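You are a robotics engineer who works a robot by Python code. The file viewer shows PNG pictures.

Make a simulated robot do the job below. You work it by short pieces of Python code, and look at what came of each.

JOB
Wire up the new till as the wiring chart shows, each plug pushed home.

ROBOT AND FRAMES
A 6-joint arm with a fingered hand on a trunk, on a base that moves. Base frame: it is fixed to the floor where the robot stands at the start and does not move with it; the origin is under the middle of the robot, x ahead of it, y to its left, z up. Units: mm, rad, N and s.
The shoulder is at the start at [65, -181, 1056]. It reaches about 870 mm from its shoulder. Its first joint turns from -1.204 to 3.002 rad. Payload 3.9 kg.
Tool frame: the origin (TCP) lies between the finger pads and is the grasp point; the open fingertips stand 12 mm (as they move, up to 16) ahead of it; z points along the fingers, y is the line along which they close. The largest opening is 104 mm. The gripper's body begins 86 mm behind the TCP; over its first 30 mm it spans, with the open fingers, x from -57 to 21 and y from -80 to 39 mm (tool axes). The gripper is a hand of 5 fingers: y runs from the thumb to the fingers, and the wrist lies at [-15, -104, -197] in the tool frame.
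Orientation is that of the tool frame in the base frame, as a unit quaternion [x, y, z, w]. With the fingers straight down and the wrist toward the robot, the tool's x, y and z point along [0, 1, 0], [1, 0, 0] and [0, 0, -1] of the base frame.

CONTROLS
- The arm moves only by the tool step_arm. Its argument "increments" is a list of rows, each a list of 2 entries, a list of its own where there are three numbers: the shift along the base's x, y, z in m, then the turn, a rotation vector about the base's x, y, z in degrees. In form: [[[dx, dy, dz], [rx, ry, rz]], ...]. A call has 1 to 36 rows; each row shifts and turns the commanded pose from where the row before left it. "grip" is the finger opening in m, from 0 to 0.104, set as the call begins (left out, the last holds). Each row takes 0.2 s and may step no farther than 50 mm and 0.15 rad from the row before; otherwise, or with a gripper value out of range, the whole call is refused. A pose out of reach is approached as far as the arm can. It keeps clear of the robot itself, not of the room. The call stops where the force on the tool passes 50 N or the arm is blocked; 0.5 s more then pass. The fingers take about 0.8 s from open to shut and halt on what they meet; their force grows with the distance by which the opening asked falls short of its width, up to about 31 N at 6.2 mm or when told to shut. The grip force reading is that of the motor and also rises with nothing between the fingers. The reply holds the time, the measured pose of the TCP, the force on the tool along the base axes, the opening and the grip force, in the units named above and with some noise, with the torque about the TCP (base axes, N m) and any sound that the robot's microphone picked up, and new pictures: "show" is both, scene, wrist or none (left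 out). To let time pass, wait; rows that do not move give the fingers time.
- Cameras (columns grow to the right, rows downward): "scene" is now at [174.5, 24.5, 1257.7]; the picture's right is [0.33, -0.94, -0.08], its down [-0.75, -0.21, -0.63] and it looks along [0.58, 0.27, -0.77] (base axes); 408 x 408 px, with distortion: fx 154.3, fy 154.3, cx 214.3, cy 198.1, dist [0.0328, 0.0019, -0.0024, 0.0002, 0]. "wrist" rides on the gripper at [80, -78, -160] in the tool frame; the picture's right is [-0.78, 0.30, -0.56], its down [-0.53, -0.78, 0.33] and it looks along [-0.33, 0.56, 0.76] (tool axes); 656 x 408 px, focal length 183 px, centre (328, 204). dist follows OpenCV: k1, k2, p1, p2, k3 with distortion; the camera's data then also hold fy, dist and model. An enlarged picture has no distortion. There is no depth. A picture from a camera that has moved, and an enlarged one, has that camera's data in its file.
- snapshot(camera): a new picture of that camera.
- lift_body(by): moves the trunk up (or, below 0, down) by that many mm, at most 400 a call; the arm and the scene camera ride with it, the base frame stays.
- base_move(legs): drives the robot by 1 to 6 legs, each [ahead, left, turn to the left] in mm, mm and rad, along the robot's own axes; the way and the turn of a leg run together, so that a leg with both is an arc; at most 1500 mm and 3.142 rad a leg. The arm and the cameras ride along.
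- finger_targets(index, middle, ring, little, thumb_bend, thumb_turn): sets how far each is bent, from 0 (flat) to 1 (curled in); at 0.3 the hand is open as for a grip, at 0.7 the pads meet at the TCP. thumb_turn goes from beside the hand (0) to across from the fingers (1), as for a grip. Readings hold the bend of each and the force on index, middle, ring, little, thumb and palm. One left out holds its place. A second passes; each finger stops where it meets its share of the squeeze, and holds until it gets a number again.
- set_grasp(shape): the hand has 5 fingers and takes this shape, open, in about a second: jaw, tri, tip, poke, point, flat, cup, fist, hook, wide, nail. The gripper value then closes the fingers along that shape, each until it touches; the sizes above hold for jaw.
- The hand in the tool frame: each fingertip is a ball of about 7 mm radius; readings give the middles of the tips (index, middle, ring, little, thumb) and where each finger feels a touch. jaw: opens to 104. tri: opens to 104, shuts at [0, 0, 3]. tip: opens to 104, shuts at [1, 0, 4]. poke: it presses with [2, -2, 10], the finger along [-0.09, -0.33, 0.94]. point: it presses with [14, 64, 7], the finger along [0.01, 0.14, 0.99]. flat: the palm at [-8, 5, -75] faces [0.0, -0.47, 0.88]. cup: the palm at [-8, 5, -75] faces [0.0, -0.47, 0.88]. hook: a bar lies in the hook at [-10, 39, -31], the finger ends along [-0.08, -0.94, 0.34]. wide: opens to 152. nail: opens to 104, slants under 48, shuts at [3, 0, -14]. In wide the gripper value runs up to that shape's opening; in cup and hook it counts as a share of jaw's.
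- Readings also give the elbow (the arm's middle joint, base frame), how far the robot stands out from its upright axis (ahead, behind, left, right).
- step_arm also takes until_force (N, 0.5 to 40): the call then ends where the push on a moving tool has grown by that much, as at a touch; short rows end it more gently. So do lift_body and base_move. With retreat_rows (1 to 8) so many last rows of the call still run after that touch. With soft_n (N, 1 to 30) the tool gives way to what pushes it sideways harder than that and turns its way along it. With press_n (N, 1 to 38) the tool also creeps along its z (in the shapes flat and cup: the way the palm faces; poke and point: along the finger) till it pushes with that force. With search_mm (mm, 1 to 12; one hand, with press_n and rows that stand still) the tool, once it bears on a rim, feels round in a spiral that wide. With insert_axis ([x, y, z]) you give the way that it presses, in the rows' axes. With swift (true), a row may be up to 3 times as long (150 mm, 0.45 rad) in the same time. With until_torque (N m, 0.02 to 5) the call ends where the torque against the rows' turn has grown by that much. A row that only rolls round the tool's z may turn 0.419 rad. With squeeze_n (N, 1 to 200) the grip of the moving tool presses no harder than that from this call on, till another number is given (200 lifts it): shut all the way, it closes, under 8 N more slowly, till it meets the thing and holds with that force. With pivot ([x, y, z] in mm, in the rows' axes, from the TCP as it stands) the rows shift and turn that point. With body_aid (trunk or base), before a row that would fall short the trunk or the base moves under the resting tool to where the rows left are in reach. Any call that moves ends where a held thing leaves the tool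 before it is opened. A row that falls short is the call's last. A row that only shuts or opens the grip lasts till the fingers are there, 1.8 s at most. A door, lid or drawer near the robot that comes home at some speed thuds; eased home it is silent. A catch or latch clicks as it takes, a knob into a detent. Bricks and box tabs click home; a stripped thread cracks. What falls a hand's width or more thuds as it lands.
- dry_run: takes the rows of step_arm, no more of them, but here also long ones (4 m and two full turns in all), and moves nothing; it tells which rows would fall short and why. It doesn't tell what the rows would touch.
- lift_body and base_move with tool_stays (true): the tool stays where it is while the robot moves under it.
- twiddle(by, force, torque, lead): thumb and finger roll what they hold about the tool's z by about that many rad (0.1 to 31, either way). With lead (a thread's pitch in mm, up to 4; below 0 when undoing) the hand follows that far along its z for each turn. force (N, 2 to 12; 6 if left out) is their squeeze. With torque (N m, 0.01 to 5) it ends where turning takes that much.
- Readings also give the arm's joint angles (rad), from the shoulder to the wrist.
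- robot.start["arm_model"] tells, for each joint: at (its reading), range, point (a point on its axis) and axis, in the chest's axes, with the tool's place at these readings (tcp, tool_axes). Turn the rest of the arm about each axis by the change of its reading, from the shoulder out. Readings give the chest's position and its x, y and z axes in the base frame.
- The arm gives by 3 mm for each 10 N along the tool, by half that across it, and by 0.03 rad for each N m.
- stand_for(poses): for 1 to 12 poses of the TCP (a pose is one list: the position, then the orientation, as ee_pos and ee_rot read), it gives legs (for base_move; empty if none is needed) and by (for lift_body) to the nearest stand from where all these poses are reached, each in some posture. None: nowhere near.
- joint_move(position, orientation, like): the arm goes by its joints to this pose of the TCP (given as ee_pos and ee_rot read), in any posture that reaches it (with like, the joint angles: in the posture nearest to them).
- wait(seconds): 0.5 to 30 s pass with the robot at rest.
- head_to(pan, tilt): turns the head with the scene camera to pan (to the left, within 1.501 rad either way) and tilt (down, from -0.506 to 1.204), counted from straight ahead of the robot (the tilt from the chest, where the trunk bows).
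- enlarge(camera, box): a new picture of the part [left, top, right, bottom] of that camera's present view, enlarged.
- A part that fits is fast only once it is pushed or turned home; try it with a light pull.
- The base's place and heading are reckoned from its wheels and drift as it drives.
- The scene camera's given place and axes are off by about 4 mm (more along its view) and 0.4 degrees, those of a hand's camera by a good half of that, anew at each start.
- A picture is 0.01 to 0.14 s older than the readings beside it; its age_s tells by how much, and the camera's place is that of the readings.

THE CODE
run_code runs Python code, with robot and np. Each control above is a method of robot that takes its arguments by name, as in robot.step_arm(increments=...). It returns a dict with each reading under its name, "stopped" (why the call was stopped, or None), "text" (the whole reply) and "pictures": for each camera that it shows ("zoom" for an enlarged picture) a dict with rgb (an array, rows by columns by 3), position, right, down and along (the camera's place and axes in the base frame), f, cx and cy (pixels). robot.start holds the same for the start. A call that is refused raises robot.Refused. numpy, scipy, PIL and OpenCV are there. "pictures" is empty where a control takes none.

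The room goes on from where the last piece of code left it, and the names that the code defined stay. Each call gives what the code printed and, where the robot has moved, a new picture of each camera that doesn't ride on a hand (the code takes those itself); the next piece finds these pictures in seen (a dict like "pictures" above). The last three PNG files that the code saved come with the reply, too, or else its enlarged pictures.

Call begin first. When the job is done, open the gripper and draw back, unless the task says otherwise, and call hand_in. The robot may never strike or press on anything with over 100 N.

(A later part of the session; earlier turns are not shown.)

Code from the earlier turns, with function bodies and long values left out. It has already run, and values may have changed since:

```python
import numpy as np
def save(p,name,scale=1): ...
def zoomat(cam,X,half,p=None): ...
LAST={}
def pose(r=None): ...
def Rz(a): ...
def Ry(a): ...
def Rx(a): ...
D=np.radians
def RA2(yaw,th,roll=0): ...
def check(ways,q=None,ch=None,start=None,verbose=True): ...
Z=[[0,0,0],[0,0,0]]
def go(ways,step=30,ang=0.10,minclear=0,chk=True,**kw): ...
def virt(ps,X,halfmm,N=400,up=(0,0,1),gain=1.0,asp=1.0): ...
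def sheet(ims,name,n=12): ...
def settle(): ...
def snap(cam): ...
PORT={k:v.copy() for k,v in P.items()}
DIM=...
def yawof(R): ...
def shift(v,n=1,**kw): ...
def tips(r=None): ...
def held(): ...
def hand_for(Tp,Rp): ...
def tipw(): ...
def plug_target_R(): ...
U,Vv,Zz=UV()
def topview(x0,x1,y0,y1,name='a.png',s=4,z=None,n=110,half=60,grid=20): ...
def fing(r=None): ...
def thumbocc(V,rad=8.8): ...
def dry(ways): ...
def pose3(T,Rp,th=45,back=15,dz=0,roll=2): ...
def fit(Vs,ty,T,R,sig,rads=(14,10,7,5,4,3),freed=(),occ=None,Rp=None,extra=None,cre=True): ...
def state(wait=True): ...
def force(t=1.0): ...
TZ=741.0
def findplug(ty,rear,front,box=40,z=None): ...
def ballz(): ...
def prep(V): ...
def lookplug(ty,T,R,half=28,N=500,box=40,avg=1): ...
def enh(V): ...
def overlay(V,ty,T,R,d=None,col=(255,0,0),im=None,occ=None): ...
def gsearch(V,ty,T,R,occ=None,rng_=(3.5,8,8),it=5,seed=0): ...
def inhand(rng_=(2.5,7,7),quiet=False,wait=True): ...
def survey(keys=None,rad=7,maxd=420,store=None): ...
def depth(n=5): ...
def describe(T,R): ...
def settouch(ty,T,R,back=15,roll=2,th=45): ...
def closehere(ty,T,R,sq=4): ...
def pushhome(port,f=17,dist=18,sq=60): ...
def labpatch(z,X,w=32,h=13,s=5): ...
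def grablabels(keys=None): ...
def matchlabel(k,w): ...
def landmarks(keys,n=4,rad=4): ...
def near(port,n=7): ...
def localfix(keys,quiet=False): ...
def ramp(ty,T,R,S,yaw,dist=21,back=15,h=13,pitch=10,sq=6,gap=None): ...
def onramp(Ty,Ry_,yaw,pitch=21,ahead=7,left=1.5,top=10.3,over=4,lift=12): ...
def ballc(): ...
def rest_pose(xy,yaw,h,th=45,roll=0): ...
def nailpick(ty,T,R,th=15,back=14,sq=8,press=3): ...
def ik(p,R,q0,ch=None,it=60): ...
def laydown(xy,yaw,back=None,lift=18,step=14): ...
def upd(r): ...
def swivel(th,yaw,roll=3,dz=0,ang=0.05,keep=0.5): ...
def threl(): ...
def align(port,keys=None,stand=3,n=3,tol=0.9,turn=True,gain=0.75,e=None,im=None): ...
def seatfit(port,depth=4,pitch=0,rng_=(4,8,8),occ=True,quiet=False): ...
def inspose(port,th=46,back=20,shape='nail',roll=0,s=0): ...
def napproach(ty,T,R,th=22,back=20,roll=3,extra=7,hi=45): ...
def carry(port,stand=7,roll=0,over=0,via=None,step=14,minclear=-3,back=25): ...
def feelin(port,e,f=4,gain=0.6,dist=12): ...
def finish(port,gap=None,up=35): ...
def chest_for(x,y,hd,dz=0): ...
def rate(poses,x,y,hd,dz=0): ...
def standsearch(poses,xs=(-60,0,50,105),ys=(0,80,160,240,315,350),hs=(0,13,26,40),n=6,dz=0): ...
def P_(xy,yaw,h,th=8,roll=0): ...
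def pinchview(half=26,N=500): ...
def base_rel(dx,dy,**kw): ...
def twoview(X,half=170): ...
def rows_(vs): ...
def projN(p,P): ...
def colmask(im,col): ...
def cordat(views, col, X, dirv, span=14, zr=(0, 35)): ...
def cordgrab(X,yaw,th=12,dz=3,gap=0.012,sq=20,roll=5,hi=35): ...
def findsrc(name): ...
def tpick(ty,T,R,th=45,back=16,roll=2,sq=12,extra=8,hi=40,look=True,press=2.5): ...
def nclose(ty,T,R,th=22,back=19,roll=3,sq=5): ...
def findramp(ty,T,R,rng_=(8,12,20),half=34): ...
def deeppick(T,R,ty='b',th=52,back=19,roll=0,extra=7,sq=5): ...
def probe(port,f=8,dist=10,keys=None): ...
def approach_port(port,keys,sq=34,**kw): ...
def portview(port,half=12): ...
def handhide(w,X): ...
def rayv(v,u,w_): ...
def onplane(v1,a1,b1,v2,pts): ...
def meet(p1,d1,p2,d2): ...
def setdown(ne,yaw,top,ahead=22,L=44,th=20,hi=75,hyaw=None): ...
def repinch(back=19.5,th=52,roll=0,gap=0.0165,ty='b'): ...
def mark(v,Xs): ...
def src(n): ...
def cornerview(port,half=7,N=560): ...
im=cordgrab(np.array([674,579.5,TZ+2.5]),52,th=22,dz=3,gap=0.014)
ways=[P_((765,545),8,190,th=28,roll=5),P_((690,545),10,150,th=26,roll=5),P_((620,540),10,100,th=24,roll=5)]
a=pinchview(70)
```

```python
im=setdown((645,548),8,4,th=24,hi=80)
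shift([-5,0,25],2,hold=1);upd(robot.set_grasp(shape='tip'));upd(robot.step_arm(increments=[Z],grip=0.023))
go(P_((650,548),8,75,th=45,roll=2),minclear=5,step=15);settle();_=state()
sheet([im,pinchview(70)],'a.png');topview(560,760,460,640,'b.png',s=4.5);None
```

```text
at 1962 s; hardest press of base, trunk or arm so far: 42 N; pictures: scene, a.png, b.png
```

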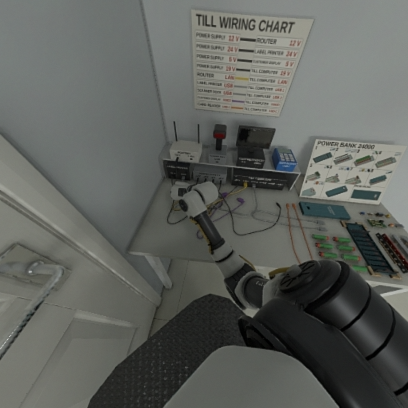

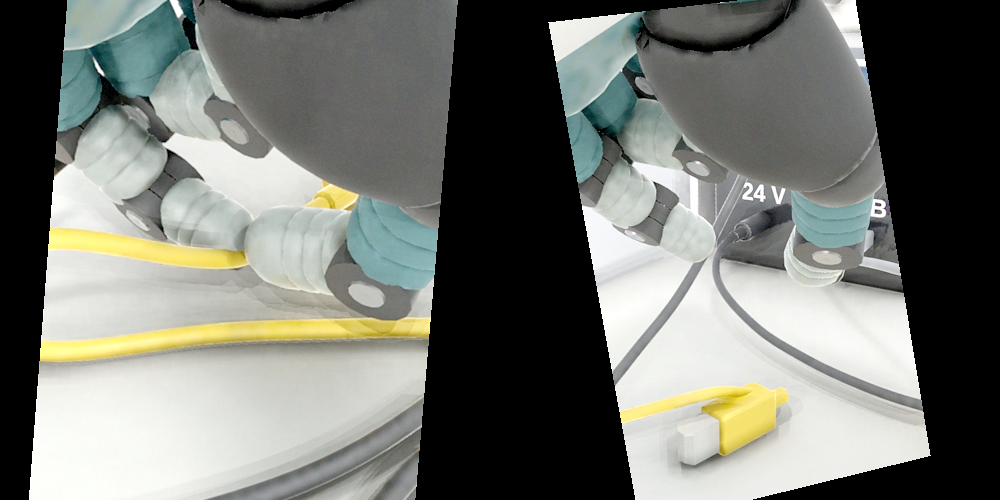

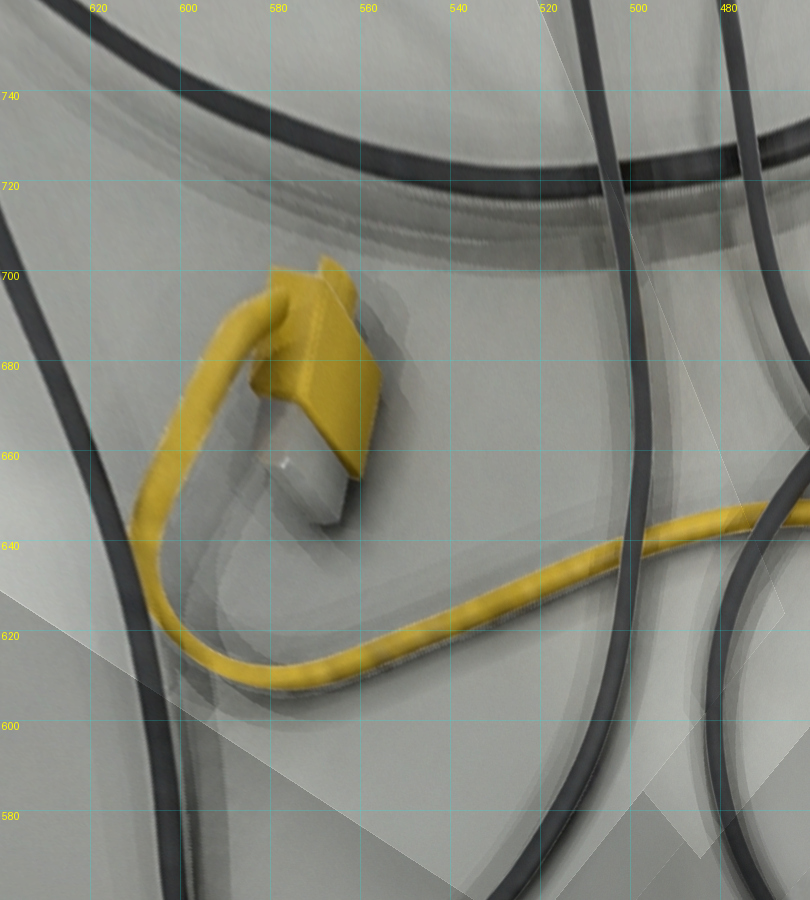

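```python
X=np.array([672,567,TZ+7.])
V=prep(virt(zoomat('wrist',X,45),X,40,600));V['pol']=False
res=[]
for rl,hh in ((0,6.25),(90,7.5),(45,9.5),(-45,9.5),(20,8.4),(-20,8.4)):
    R0=Rz(D(170))@Rx(D(rl));T0=np.array([660,568,TZ+hh])
    T0,R0,sc,b=gsearch(V,'l',T0,R0,None,(6,5,20));res.append((sc,rl,T0,R0));print(rl,round(sc,2),b.round(1))
res.sort(key=lambda r:-r[0]);sc,rl,T,R=res[0];describe(T,R)
sheet([enh(V),overlay(V,'l',T,R)],'a.png')
```

```text
0 0.61 [-0.5 -2.4 -1.  -0.3 -4.9]
90 0.74 [-1.4 -0.7 -0.4  0.9  0.4]
45 0.45 [-3.8  5.2  0.1 13.6 -0.9]
-45 0.53 [-1.1  1.  -4.2  0.1  8.9]
20 0.56 [-1.7  0.3  2.6 -3.9 -2.4]
-20 0.63 [-1.  -0.1 -0.9 -0.6 -0.1]
plug [659.53 569.55 749.5 ] ypr [169.62  -0.88  90.39] axis height front/mid/rear [8.5, 8.3, 8.1]
at 1962 s; hardest press of base, trunk or arm so far: 42 N; pictures: a.png
```

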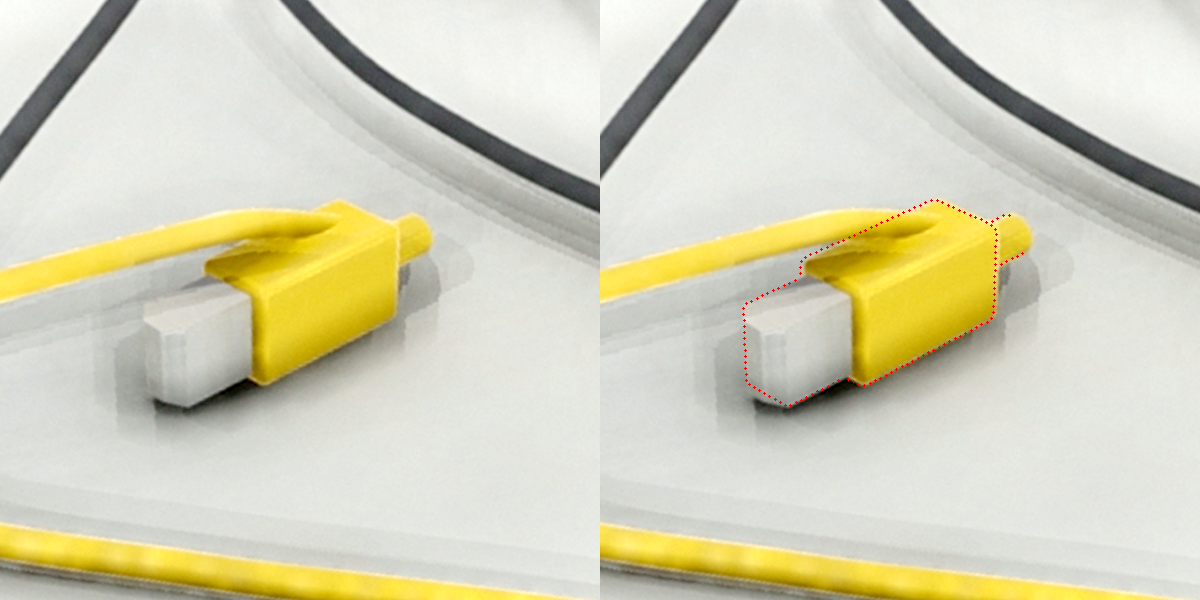

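```python
w1=snap('wrist');z1=zoomat('wrist',[665,597,TZ+6],50,w1)
upd(robot.set_grasp(shape='nail'));upd(robot.step_arm(increments=[Z],grip=0.014))
go(P_((650,600),-20,60,th=22,roll=5),minclear=5,step=15);settle();_=state()
z2=zoomat('wrist',[665,597,TZ+6],50)
for X in ([680,588],[668,595],[655,602],[640,606]):
    print(cordat([z1,z2],'y',np.r_[X,TZ],[1,-0.45,0]))
topview(580,740,520,660,'b.png',s=5,z=TZ+8);None
```

```text
(array([674.25, 575.23, 748.25]), np.float64(5.289086920106136))
(array([662.25, 582.23, 753.75]), np.float64(0.0011115200660371419))
(array([649.25, 589.23, 754.25]), np.float64(0.19130553448381207))
(array([634.25, 593.23, 757.25]), np.float64(3.834381234178113))
at 1969 s; hardest press of base, trunk or arm so far: 42 N; pictures: scene, b.png
```

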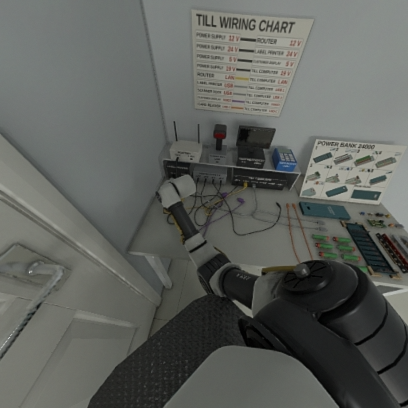

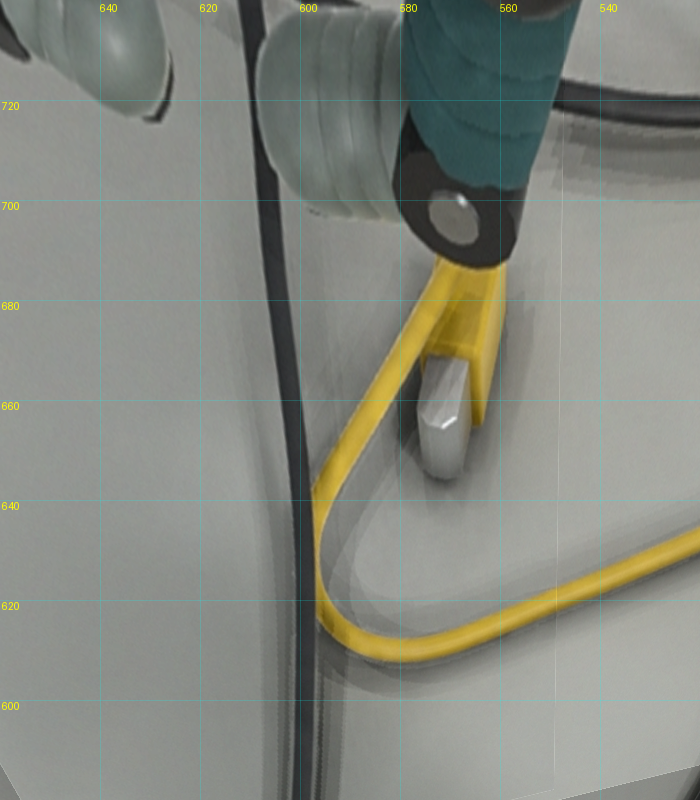

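```python
w=[P_((611,572),65,45,th=20,roll=5)]
print(dry(w+[P_((611,572),65,7,th=20,roll=5)]).split('\n')[0]);print(check(w+[P_((611,572),65,7,th=20,roll=5)]))
w2=[P_((560,560),45,25,th=20,roll=5),P_((530,555),35,25,th=20,roll=5)]
print(dry(w+[P_((611,572),65,7,th=20,roll=5)]+w2).split('\n')[0]);print(check(w+[P_((611,572),65,7,th=20,roll=5)]+w2))
```

```text
every row is in reach
check: clear (0.7, 'hand8', 'table') margin 0.17 q6 1.22 q [ 0.81  0.26  0.    1.05  1.02 -1.77 -1.99]
((0.7, 'hand8', 'table'), np.float64(0.16631690260683518), array([ 0.81,  0.26,  0.  ,  1.05,  1.02, -1.77, -1.99]))
every row is in reach
check: clear (0.7, 'hand8', 'table') margin 0.17 q6 1.22 q [ 0.32  0.23  0.    1.86  0.87 -1.53 -1.28]
((0.7, 'hand8', 'table'), np.float64(0.16631690260683518), array([ 0.32,  0.23,  0.  ,  1.86,  0.87, -1.53, -1.28]))
at 1969 s; hardest press of base, trunk or arm so far: 42 N; pictures: scene
```

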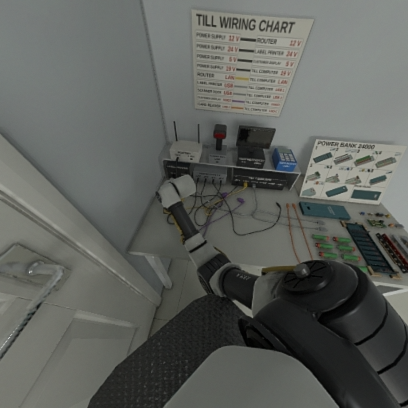

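```python
z1=zoomat('wrist',[613,572,TZ+3],50)
go(w,minclear=5,step=15);settle();_=state();z2=zoomat('wrist',[613,572,TZ+3],50)
X,s_=cordat([z1,z2],'y',np.r_[613,572,TZ],[0,1,0],span=12,zr=(0,14));print(X,s_)
if s_>2:
    im=cordgrab(X,65,th=20,dz=3,gap=0.016)
    shift([-4,0,14],2,hold=1);_=state();fing()
    sheet([im,pinchview(60)],'a.png')
```

```text
[615.   572.   743.75] 3.5562075534735786
  >> 1978.5 stopped in row 7: the force on the tool changed by as much as was asked; the commanded pos {}
t 1983.3 gap 0.0 gf 9.5 ff [0.0, 0.1, 0.0, 0.0, 0.1, 0.0] tips [[3.9, 2.2, -13.6], [2.4, -11.3, -14.3]] touch None None
t 1984.6 gap 0.0 gf 9.0 ff [0.0, 0.0, 0.1, 0.1, 0.0, 0.0] tips [[3.9, 2.2, -13.6], [2.4, -11.3, -14.3]] touch None None
at 1985 s; hardest press of base, trunk or arm so far: 42 N; pictures: scene, a.png
```

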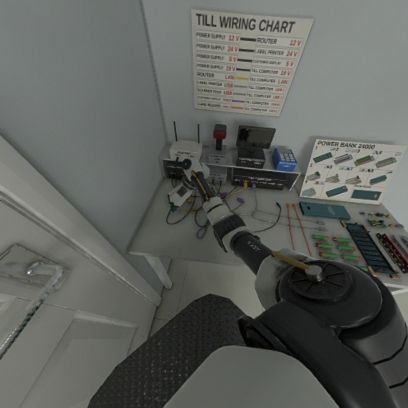

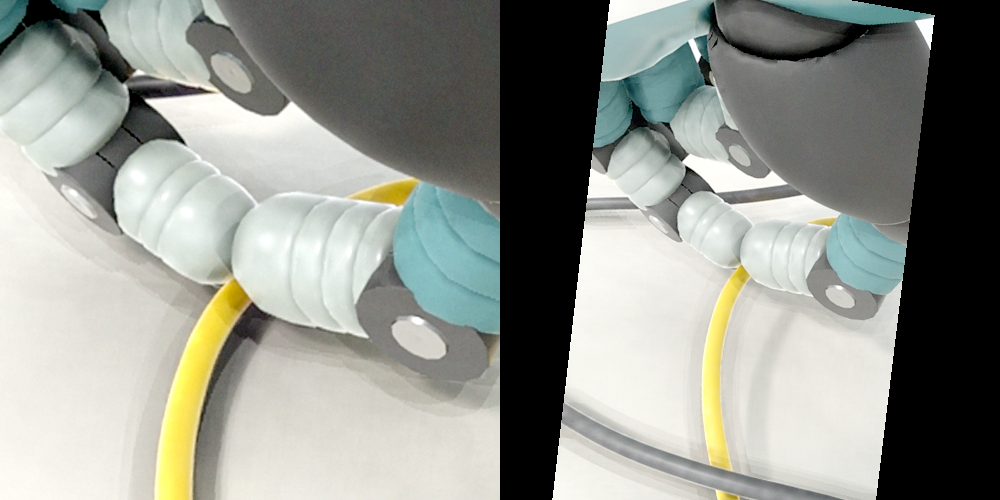

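```python
go([P_((565,555),45,28,th=20,roll=5),P_((535,548),30,28,th=20,roll=5)],step=8,minclear=3,until_force=2.5);_=state();fing()
twoview([620,560,TZ],110);save(LAST['w'],'b.png',1.5)
```

```text
t 1988.6 gap 0.0 gf 9.4 ff [0.0, 0.0, 0.1, 0.0, 0.1, 0.1] tips [[3.9, 2.2, -13.6], [2.4, -11.3, -14.3]] touch None None
at 1989 s; hardest press of base, trunk or arm so far: 42 N; pictures: scene, a.png, b.png
```

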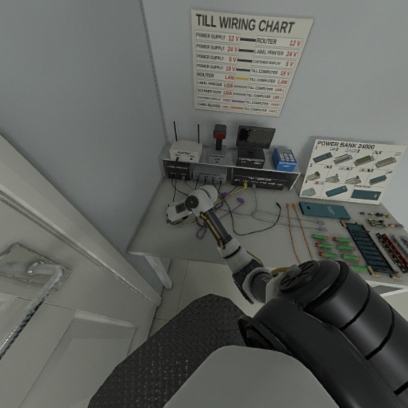

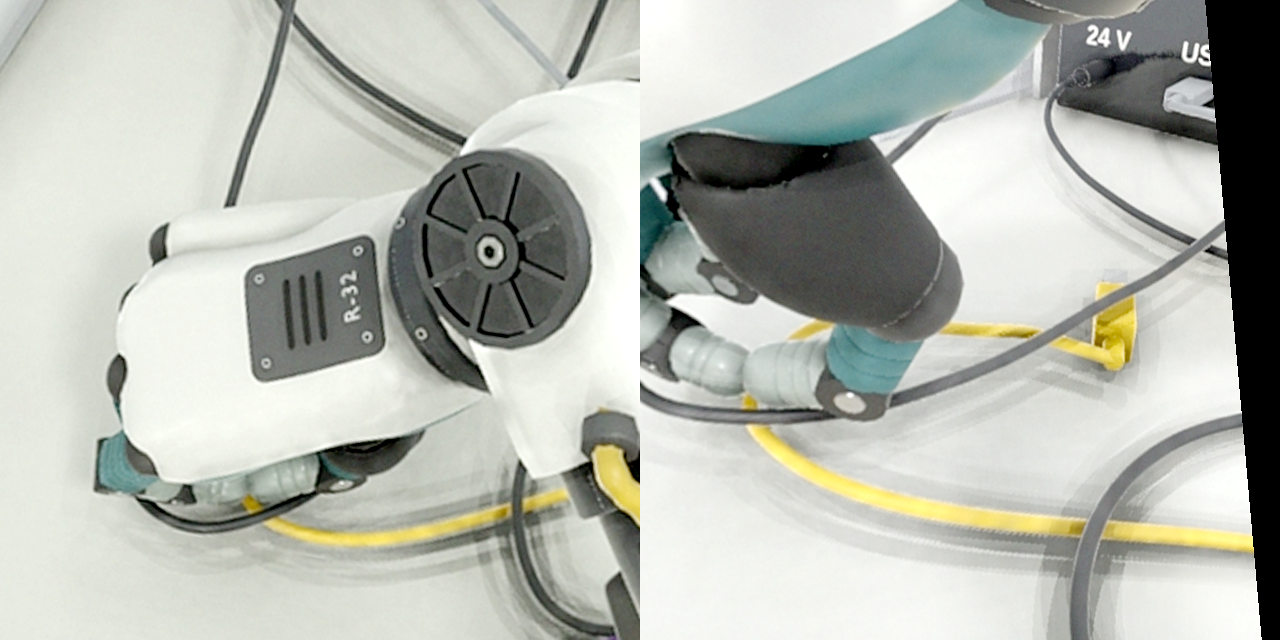

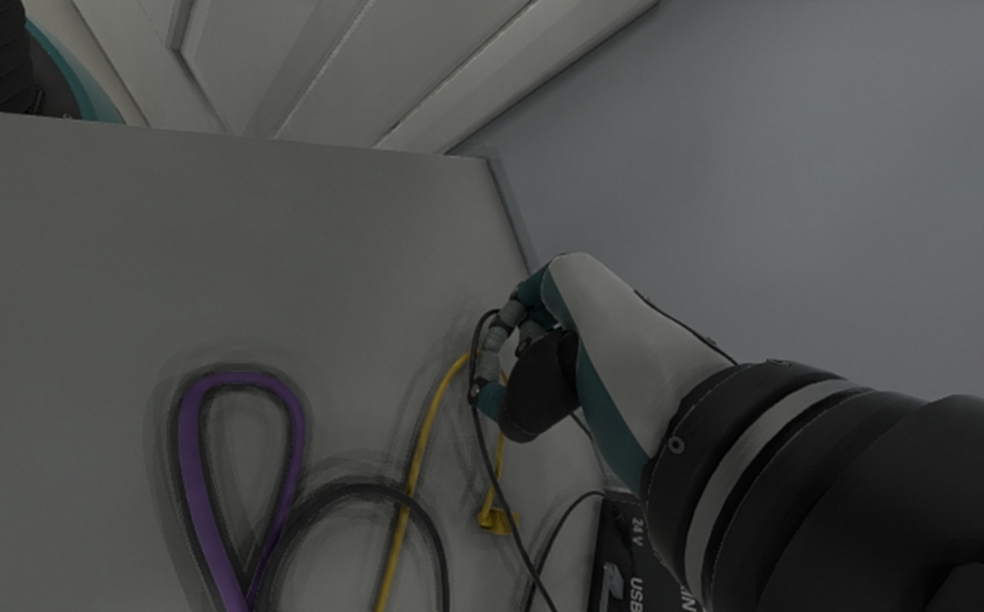

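```python
go([P_((548,553),30,14,th=20,roll=5)],step=5,minclear=2,until_force=2.0)
upd(robot.step_arm(increments=[Z]*3,grip=0.012));shift([3,2,30],4,hold=1)
upd(robot.set_grasp(shape='tip'));upd(robot.step_arm(increments=[Z],grip=0.023))
go(P_((630,545),15,85,th=45,roll=2),minclear=5,step=15);settle();_=state()
topview(500,740,440,640,'b.png',s=4,z=TZ+4);save(LAST['w'],'a.png',1.5)
```

```text
at 1999 s; hardest press of base, trunk or arm so far: 42 N; pictures: scene, b.png, a.png
```

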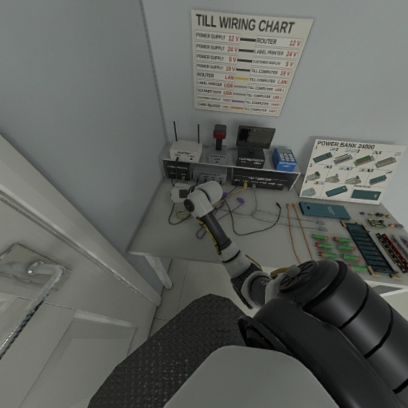

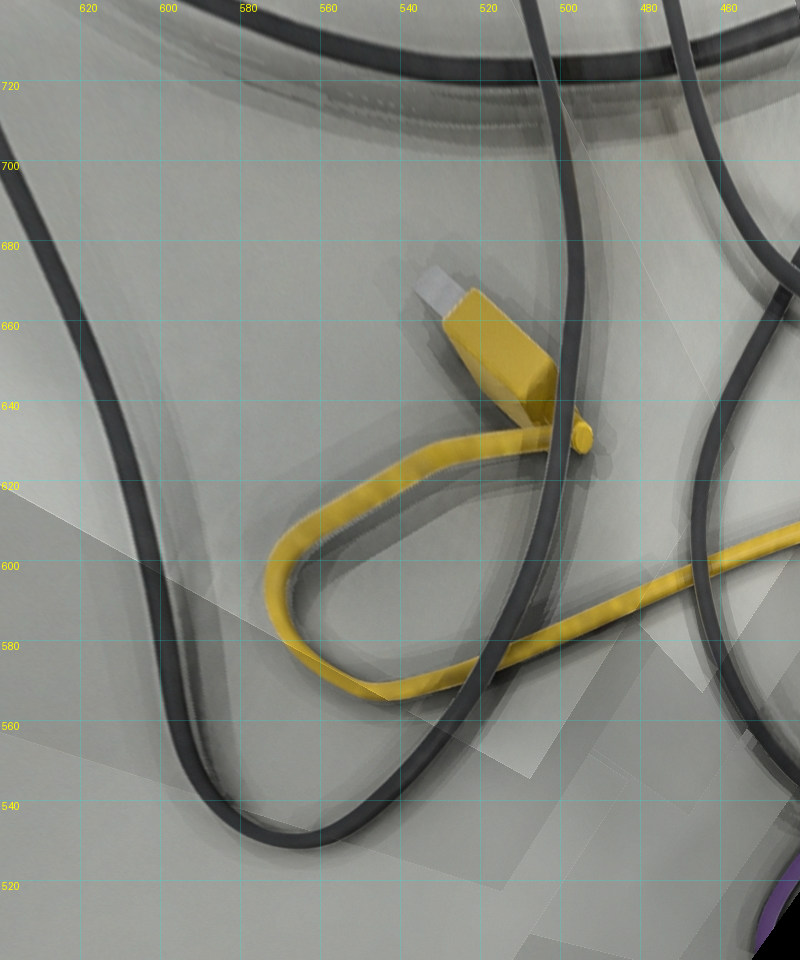

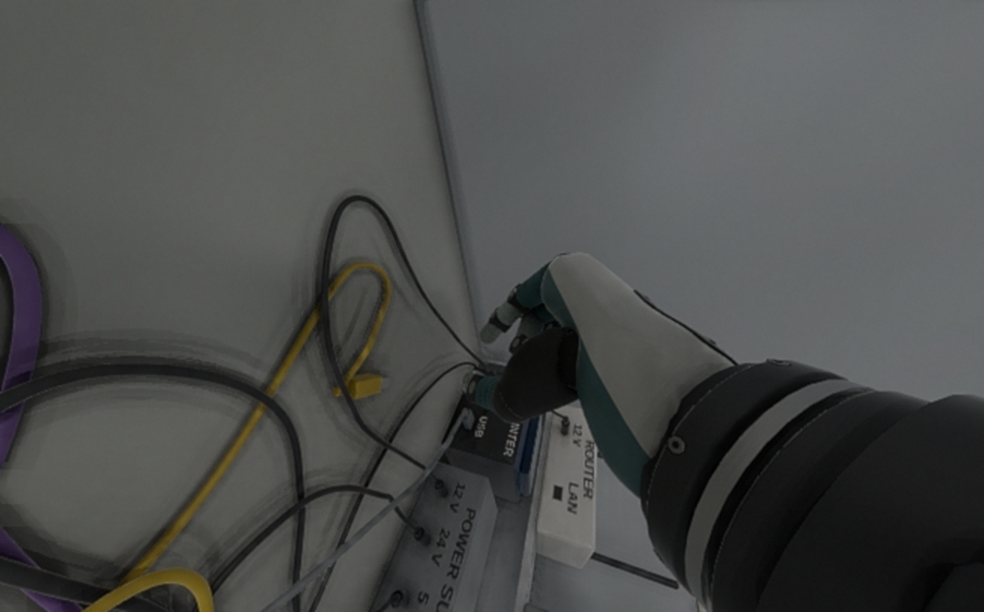

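```python
DIM['m']=dict(L=25.8,W=12.5,H=15,Lt=11,Wt=8,Ht=11.7)
try:
    T,R,im=findplug('m',(638,504),(656,523));describe(T,R);sheet([im],'a.png')
except Exception as ex:
    import traceback;traceback.print_exc()
for rl in (0,-20,-30,-40):
    pg,Rg=pose3(np.array([670,555,TZ+9.5]),Rz(D(15)),th=45,back=10,roll=rl)
    print(rl,check([(pg+[0,0,30],Rg),(pg,Rg)],verbose=False))
```

```text
plug [651.51 518.49 748.02] yaw 46.1 [-6.17  0.32 -0.13 -0.    0.02 -0.01]
plug [651.51 518.49 748.02] ypr [46.07  0.98 -0.26] axis height front/mid/rear [7.0, 7.3, 7.5]
0 ((17.3, 'hand8', 'table'), np.float64(0.5983975945705468), array([ 0.29,  0.2 ,  0.  ,  1.74,  0.47, -0.99, -1.32]))
-20 ((9.7, 'hand10', 'table'), np.float64(0.42378132789454576), array([ 0.41,  0.02,  0.  ,  1.65,  0.07, -1.21, -1.44]))
-30 ((0.9, 'hand10', 'table'), np.float64(0.3437325390645818), array([ 0.47, -0.05,  0.  ,  1.56, -0.13, -1.27, -1.5 ]))
-40 ((-8.0, 'hand10', 'table'), np.float64(0.27713314843380527), array([ 0.51, -0.12,  0.  ,  1.45, -0.33, -1.29, -1.54]))
at 1999 s; hardest press of base, trunk or arm so far: 42 N; pictures: a.png
```

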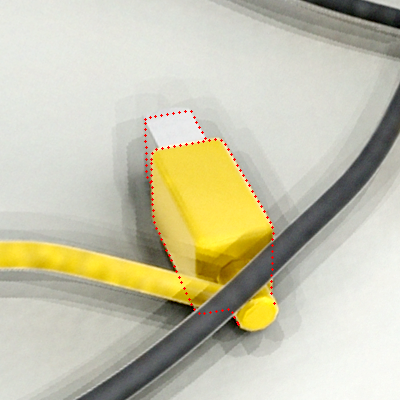

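```python
im0=tpick('m',T,R,th=42,back=7,roll=0,sq=14,extra=5,hi=35)
shift([0,0,4],1,hold=1);fing();im1,V=inhand(rng_=(3,6,8));print(threl())
sheet([im0,im1],'a.png')
```

```text
plug [651.78 520.27 747.42] ypr [47.54  0.54 -0.47] axis height front/mid/rear [6.4, 6.6, 6.7]
  >> 2005.1 stopped in row 8: the force on the tool changed by as much as was asked; the commanded pos {}
t 2007.2 gap 3.2 gf 13.5 ff [16.7, 0.0, 0.0, 0.0, 14.6, 0.0] tips [[1.1, 11.0, 3.7], [-4.1, -9.9, 2.7]] touch [0.6, 7.6, 5.0] [-2.0, -6.1, 2.8]
balls [5.3, 9.5]
t 2007.8 gap 3.5 gf 5.9 ff [9.5, 0.1, 0.0, 0.1, 9.4, 0.0] tips [[1.3, 10.9, 4.6], [-2.9, -10.3, 3.4]] touch [0.7, 6.7, 3.9] [-1.7, -6.0, 3.6]
in hand: score 0.74 pinch [-3.9  -0.46 -0.45] ypr [52.07 -0.74 -6.14] moved [ 1.6  0.7 -1.6  4.5 -3.7]
40.82494137402185
at 2008 s; hardest press of base, trunk or arm so far: 42 N; pictures: scene, a.png
```

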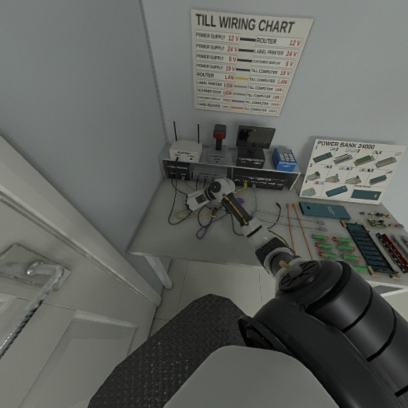

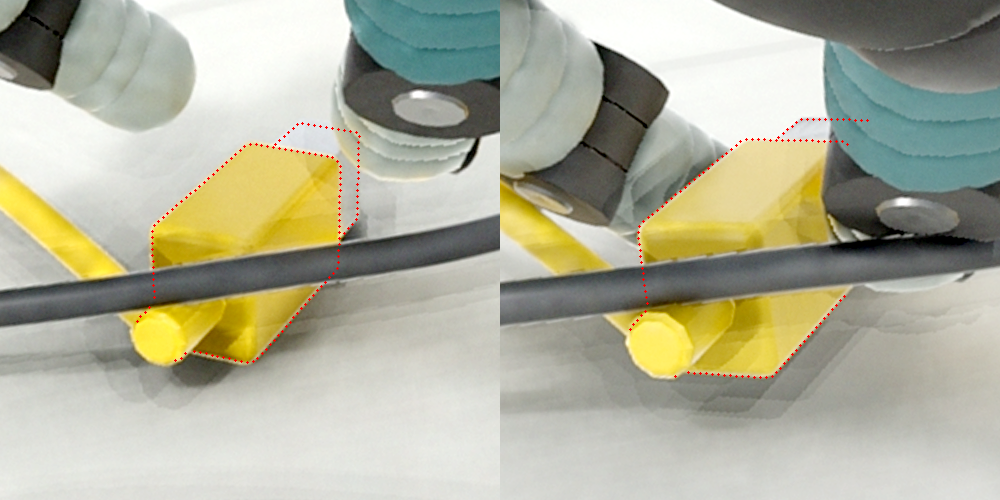

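```python
Tc,Rc=held()
pn,Rn=hand_for(Tc+Rc[:,0]*22+[0,0,1],Rc)
R1=Rz(D(25))@Rx(D(-6));pn2,Rn2=hand_for(np.array([680,552,TZ+14.]),R1)
go([(pn,Rn),(pn2,Rn2)],step=6,minclear=0,until_force=2.5);_=state();fing();im1,V=inhand(rng_=(3,6,8))
def lowest(ty,T,R):
    d=DIM[ty];P=[T+R@np.array([x,a*w/2,b*h/2]) for x,w,h in ((0,d['W'],d['H']),(-d['L'],d['W'],d['H']),(d['Lt'],d['Wt'],d['Ht'])) for a in(-1,1) for b in(-1,1)]
    return min(p_[2] for p_ in P)-TZ
for pit in (0,15,25,35):
  for rl in (-50,-60,-70):
    R2=Rz(D(18))@Ry(D(pit))@Rx(D(rl));T2=np.array([680,552,TZ+20.]);T2[2]-=lowest('m',T2,R2)-2
    wy=[hand_for(T2+[0,0,15],R2),hand_for(T2,R2)];c=check(wy,verbose=False);print(pit,rl,round(T2[2]-TZ,1),c and (c[0],round(c[1],2),c[2][1].round(2)))
sheet([im1],'a.png')
```

```text
t 2011.2 gap 2.0 gf 6.2 ff [7.9, 0.0, 0.1, 0.1, 7.9, 0.0] tips [[0.8, 10.5, 5.2], [-1.5, -11.2, 3.2]] touch [-0.2, 7.2, 5.6] [-1.4, -5.3, 3.9]
in hand: score 0.75 pinch [-2.83 -0.62 -0.47] ypr [25.51  1.9  -4.24] moved [ 0.1 -0.1  1.6  1.1  0.8]
0 -50 11.6 ((-12.0, 'hand10', 'table'), np.float64(0.27), np.float64(-0.13))
0 -60 11.2 ((-21.4, 'hand10', 'table'), np.float64(0.23), np.float64(-0.17))
0 -70 10.4 ((-17.6, 'hand13', 'table'), np.float64(0.21), np.float64(-0.19))
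15 -50 11.4 ((-3.8, 'hand10', 'table'), np.float64(0.33), np.float64(-0.07))
15 -60 11.0 ((-12.8, 'hand10', 'table'), np.float64(0.28), np.float64(-0.12))
15 -70 10.4 ((-21.5, 'hand10', 'table'), np.float64(0.24), np.float64(-0.15))
25 -50 12.8 ((3.4, 'hand10', 'table'), np.float64(0.34), np.float64(-0.03))
25 -60 12.4 ((-5.1, 'hand10', 'table'), np.float64(0.32), np.float64(-0.08))
25 -70 11.9 ((-16.7, 'wristcap', 'wall'), np.float64(0.28), np.float64(-0.12))
35 -50 13.9 ((10.2, 'hand10', 'table'), np.float64(0.28), np.float64(-0.0))
35 -60 13.5 ((-6.2, 'wristcap', 'wall'), np.float64(0.3), np.float64(-0.05))
35 -70 13.0 ((-25.8, 'wristcap', 'wall'), np.float64(0.31), np.float64(-0.09))
at 2012 s; hardest press of base, trunk or arm so far: 42 N; pictures: scene, a.png
```

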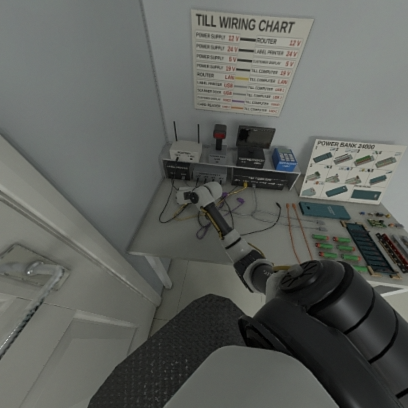

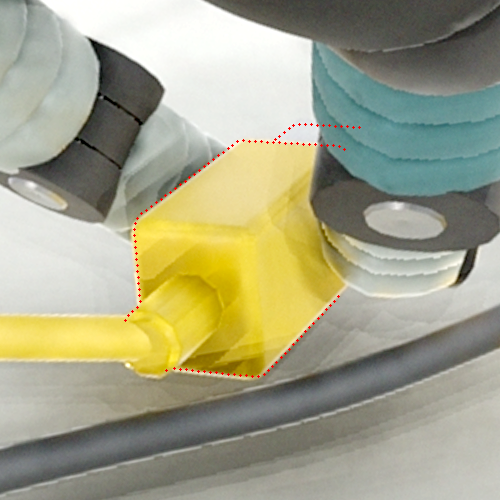

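```python
R2=Rz(D(18));T2=np.array([684,550,TZ+7.5]);pn,Rn=hand_for(T2+[0,0,3],R2)
go((pn,Rn),step=4,minclear=0);shift([0,0,-6],6,until_force=1.5)
upd(robot.step_arm(increments=[Z]*3,grip=0.042));shift([0,0,16],2,hold=1);_=state()
T,R,im=findplug('m',(T2-R2[:,0]*25.8)[:2],T2[:2]);describe(T,R);print(tips(),ballz())
sheet([im,pinchview(50,400)],'a.png')
```

```text
>> 2013.9 stopped in row 4: the force on the tool changed by as much as was asked; the commanded pos {}
plug [685.53 548.86 747.95] yaw 16.9 [ 1.11 -1.18 -0.47  0.    0.   -0.02]
plug [685.53 548.86 747.95] ypr [16.9   0.22  0.18] axis height front/mid/rear [7.0, 7.0, 7.1]
[[  0.1  28.3   3.8]
 [  0.3 -29.    3.2]] [23.5, 19.4]
at 2018 s; hardest press of base, trunk or arm so far: 42 N; pictures: scene, a.png
```

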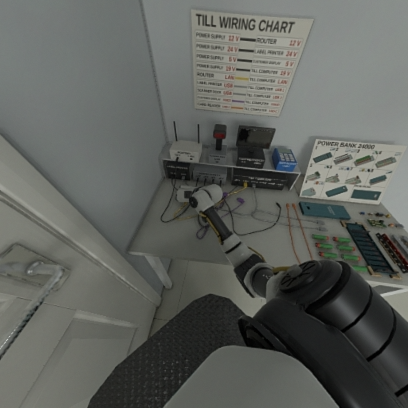

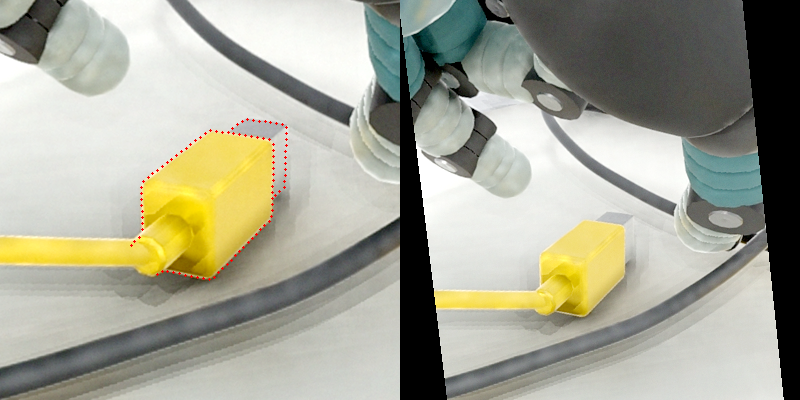

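```python
p,Rm=pose();ix=p+Rm@tips()[0];Rl=Rz(D(yawof(R)))
tg=T-Rl[:,0]*12+Rl[:,1]*(6.25+7+2.5);tg[2]=TZ+11.5
v=tg-ix;print(v)
shift([v[0],v[1],0],3);shift([0,0,v[2]],4,until_force=1.5);_=state();print(ballz())
rows=[]
for a,b in ((2.5,0),(2,1.4),(2,1.4),(2,1.2),(2,1.0),(2,0.7),(2,0.4),(2,0.2),(2,0),(1.5,0)):
    rows.append([((-Rl[:,1]*a+np.array([0,0,b]))/1000).tolist(),[0,0,0]])
r=upd(robot.step_arm(increments=rows+[Z],until_force=2.5));shift([0,0,20],2,hold=1);_=state()
sheet([pinchview(50,500)],'a.png');topview(620,740,480,600,'b.png',s=5,z=TZ+6);None
```

```text
[ -6.16 -14.65 -12.  ]
[13.4, 9.3]
at 2024 s; hardest press of base, trunk or arm so far: 42 N; pictures: scene, a.png, b.png
```

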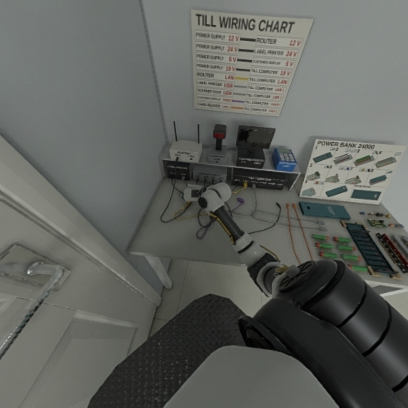

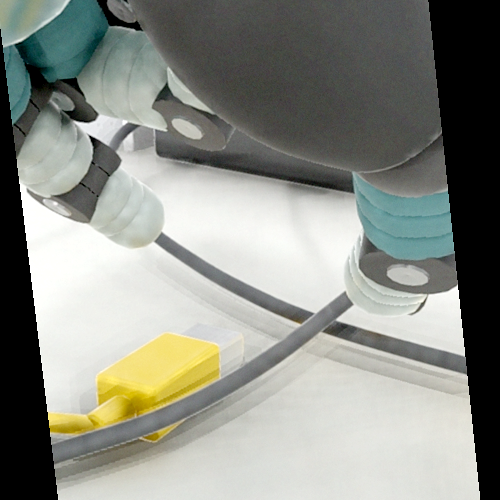

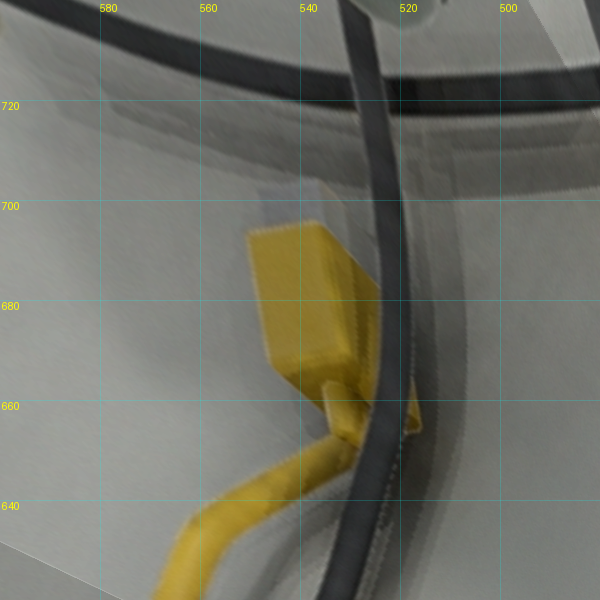

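```python
z1=zoomat('wrist',[675,520,TZ+8],60)
upd(robot.step_arm(increments=[Z],grip=0.022))
go(P_((665,560),5,70,th=45,roll=2),minclear=5,step=15);settle();_=state()
T,R,im=findplug('l',(661,529),(686,536));describe(T,R)
sheet([im,pinchview(70,400)],'a.png');topview(620,740,480,600,'b.png',s=5,z=TZ+12);None
```

```text
plug [682.54 531.92 747.21] yaw 10.1 [-4.25 -1.05 -0.18  0.   -0.01 -0.1 ]
plug [682.54 531.92 747.21] ypr [10.08 -0.4   0.08] axis height front/mid/rear [6.2, 6.1, 6.0]
at 2028 s; hardest press of base, trunk or arm so far: 42 N; pictures: scene, a.png, b.png
```

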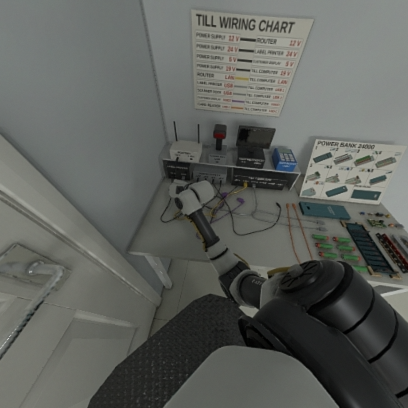

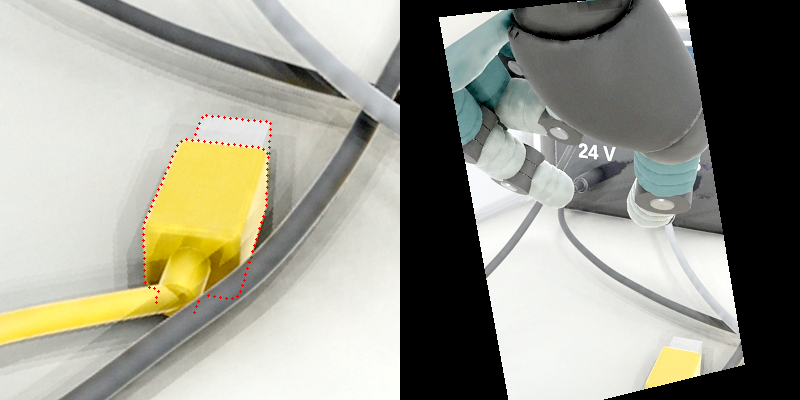

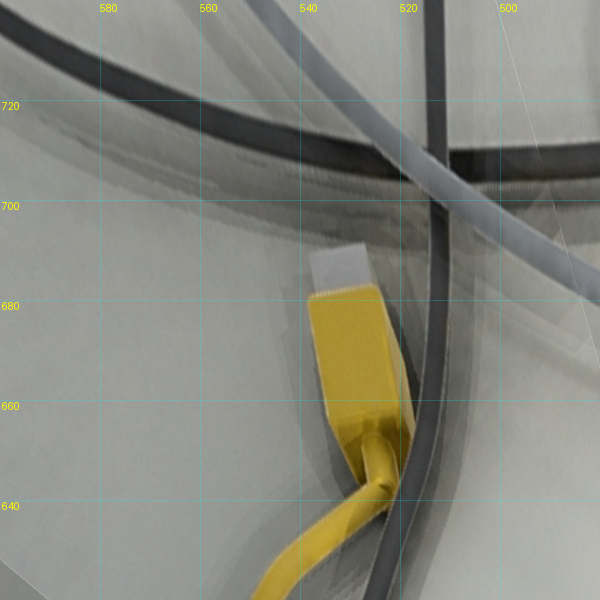

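```python
c1=z1['position'];c2=LAST['w']['position'];print(c1,c2)
a1=np.array([520.5,747.]);a2=np.array([512.5,753.])
t=np.linalg.solve(np.c_[a1-c1[1:],-(a2-c2[1:])],c2[1:]-c1[1:]);print(c1[1:]+t[0]*(a1-c1[1:]))
```

```text
[535.86 395.09 842.2 ] [501.23 462.49 871.64]
[512.45 753.11]
at 2028 s; hardest press of base, trunk or arm so far: 42 N; pictures: none, as the robot has not moved
```

```python
upd(robot.step_arm(increments=[Z]*2,grip=0.024));Rl=Rz(D(yawof(R)));Tl=np.r_[T[:2],TZ]
Rg=Rl@RA2(0,45,2);tp=tips();print(tp)
def thumb_at(x,y,h): return (Tl+Rl@np.array([x,y,h])-Rg@tips()[1],Rg)
go([thumb_at(8,-15,30)],minclear=3,step=12);settle();_=state()
V=lookplug('l',T,R);T,R,_,x=fit(V,'l',T,R,[1.5,2,.5,.02,.02,.05],occ=thumbocc(V));describe(T,R);Tl=np.r_[T[:2],TZ]
go([thumb_at(8,-15,11.5)],minclear=0,step=3,until_force=1.5);_=state();a=pinchview(40);print(ballz())
go([thumb_at(8,-20.5,11.0),thumb_at(-16,-20,10)],minclear=0,step=3,until_force=1.5);_=state();b=pinchview(40);print(ballz())
sheet([a,b],'a.png')
```

```text
[[ -0.7  18.2   4.5]
 [ -0.2 -20.1   2.4]]
plug [685.11 534.02 746.84] ypr [ 9.69  0.22 -0.72] axis height front/mid/rear [5.8, 5.9, 5.9]
[11.6, 10.8]
[8.0, 7.6]
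at 2038 s; hardest press of base, trunk or arm so far: 42 N; pictures: scene, a.png
```

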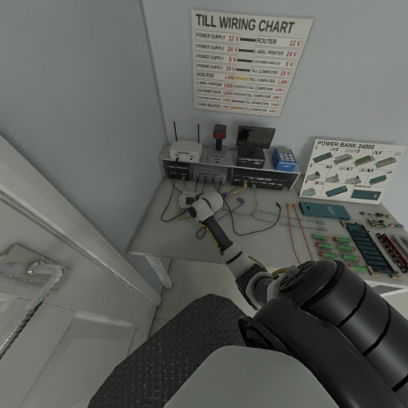

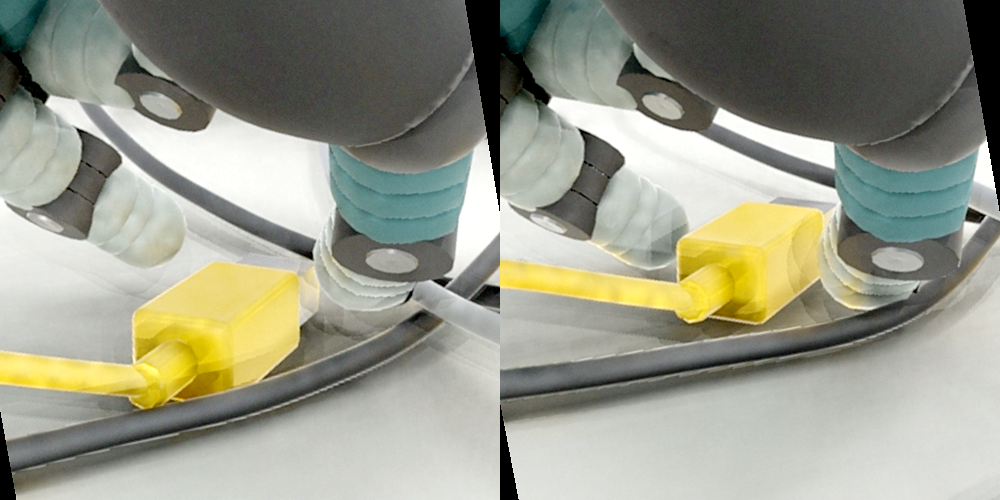

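```python
V=lookplug('l',T,R);T,R,_,x=fit(V,'l',T,R,[1.5,2,.5,.02,.02,.05],occ=thumbocc(V));describe(T,R)
p,Rm=pose();e=R.T@(p+Rm@tips().mean(0)-T);print(e)
shift(-R[:,0]*(e[0]+17)*0.8-R[:,1]*e[1]*0.8,2)
closehere('l',T,R,sq=14);shift([0,0,8],2,hold=1);upd(robot.step_arm(increments=[Z]*2,grip=0.0,squeeze_n=26));fing()
im1,V=inhand(rng_=(3,6,8));print(threl())
sheet([im1],'a.png')
```

```text
plug [685.3  535.27 746.57] ypr [11.35 -0.28 -1.65] axis height front/mid/rear [5.6, 5.5, 5.4]
[-15.26  -0.4    2.29]
t 2040.1 gap 7.9 gf 14.3 ff [14.5, 0.0, 0.0, 0.0, 14.4, 0.0] tips [[1.1, 12.1, 4.2], [-0.2, -11.9, 3.6]] touch [1.5, 8.4, 3.5] [0.3, -6.6, 2.7]
t 2041.5 gap 6.3 gf 26.1 ff [24.4, 0.0, 0.0, 0.0, 24.5, 0.0] tips [[1.1, 12.1, 4.2], [0.4, -11.1, 2.0]] touch [1.0, 7.8, 4.5] [-0.8, -6.6, 2.6]
in hand: score 0.77 pinch [-17.    -0.47   1.45] ypr [ 9.56  0.15 -4.17] moved [-1.6 -0.1 -0.2  0.  -4.2]
45.103580371109324
at 2042 s; hardest press of base, trunk or arm so far: 42 N; pictures: scene, a.png
```

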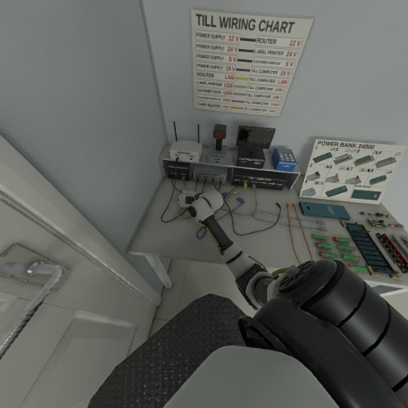

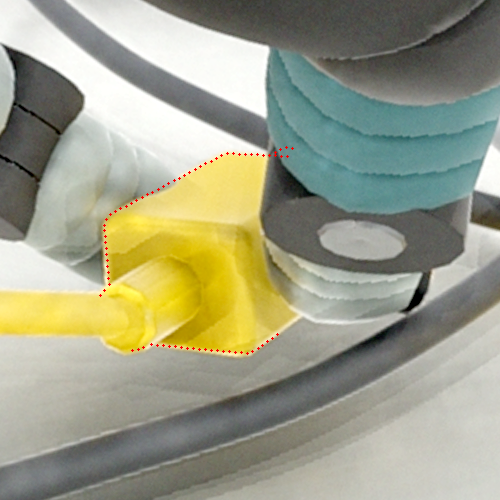

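```python
Rp=plug_target_R();p0,R0=pose()
pn,Rn=hand_for(PORT['RLAN']-U*(11+34),Rp)
w=[(p0+[0,4,50],R0),(pn-U*40-Zz*25,Rn),(pn,Rn)]
pe,_R=hand_for(PORT['RLAN'],Rp)
print(dry(w+[(pe,Rn)]).split('\n')[0]);print(check(w+[(pe,Rn)]))
go(w,step=12,ang=0.09,minclear=4,until_force=3.5);settle();fing();print(force(0.6))
im1,V=inhand(rng_=(3,8,8));print(threl())
ob=[];ims,o=survey(keys=['RLAN','SUSB','D5'],store=ob,maxd=480,rad=9);print(o);print(localfix(['RLAN','SUSB','R12','PS12','PS24','PS5']))
sheet([im1,portview('RLAN',30)],'a.png');save(snap('wrist'),'c.png',1.5)
```

```text
every row is in reach
check: clear (16.7, 'hand12', 'upper') margin 0.64 q6 1.01 q [ 0.76  0.38  0.    1.39  0.55 -1.03 -1.17]
((16.7, 'hand12', 'upper'), np.float64(0.640274564220034), array([ 0.76,  0.38,  0.  ,  1.39,  0.55, -1.03, -1.17]))
t 2050.5 gap 6.2 gf 26.1 ff [24.5, 0.0, 0.2, 0.1, 24.6, 0.0] tips [[1.1, 12.1, 4.2], [0.4, -11.1, 2.0]] touch [0.2, 7.8, 4.2] [0.1, -7.3, 2.7]
[-0.18 -0.15 -0.82]
in hand: score 0.74 pinch [-16.23  -0.24   1.48] ypr [ 2.04 -0.8   0.71] moved [-0.   0.3 -1.3  0.2 -2.4]
44.071128956468165
{}
  local ['PS12*', 'PS24*', 'PS5*'] [-0.04  0.01  0.96] rms 0.20
[-0.04  0.01  0.96]
at 2052 s; hardest press of base, trunk or arm so far: 42 N; pictures: scene, a.png, c.png
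```

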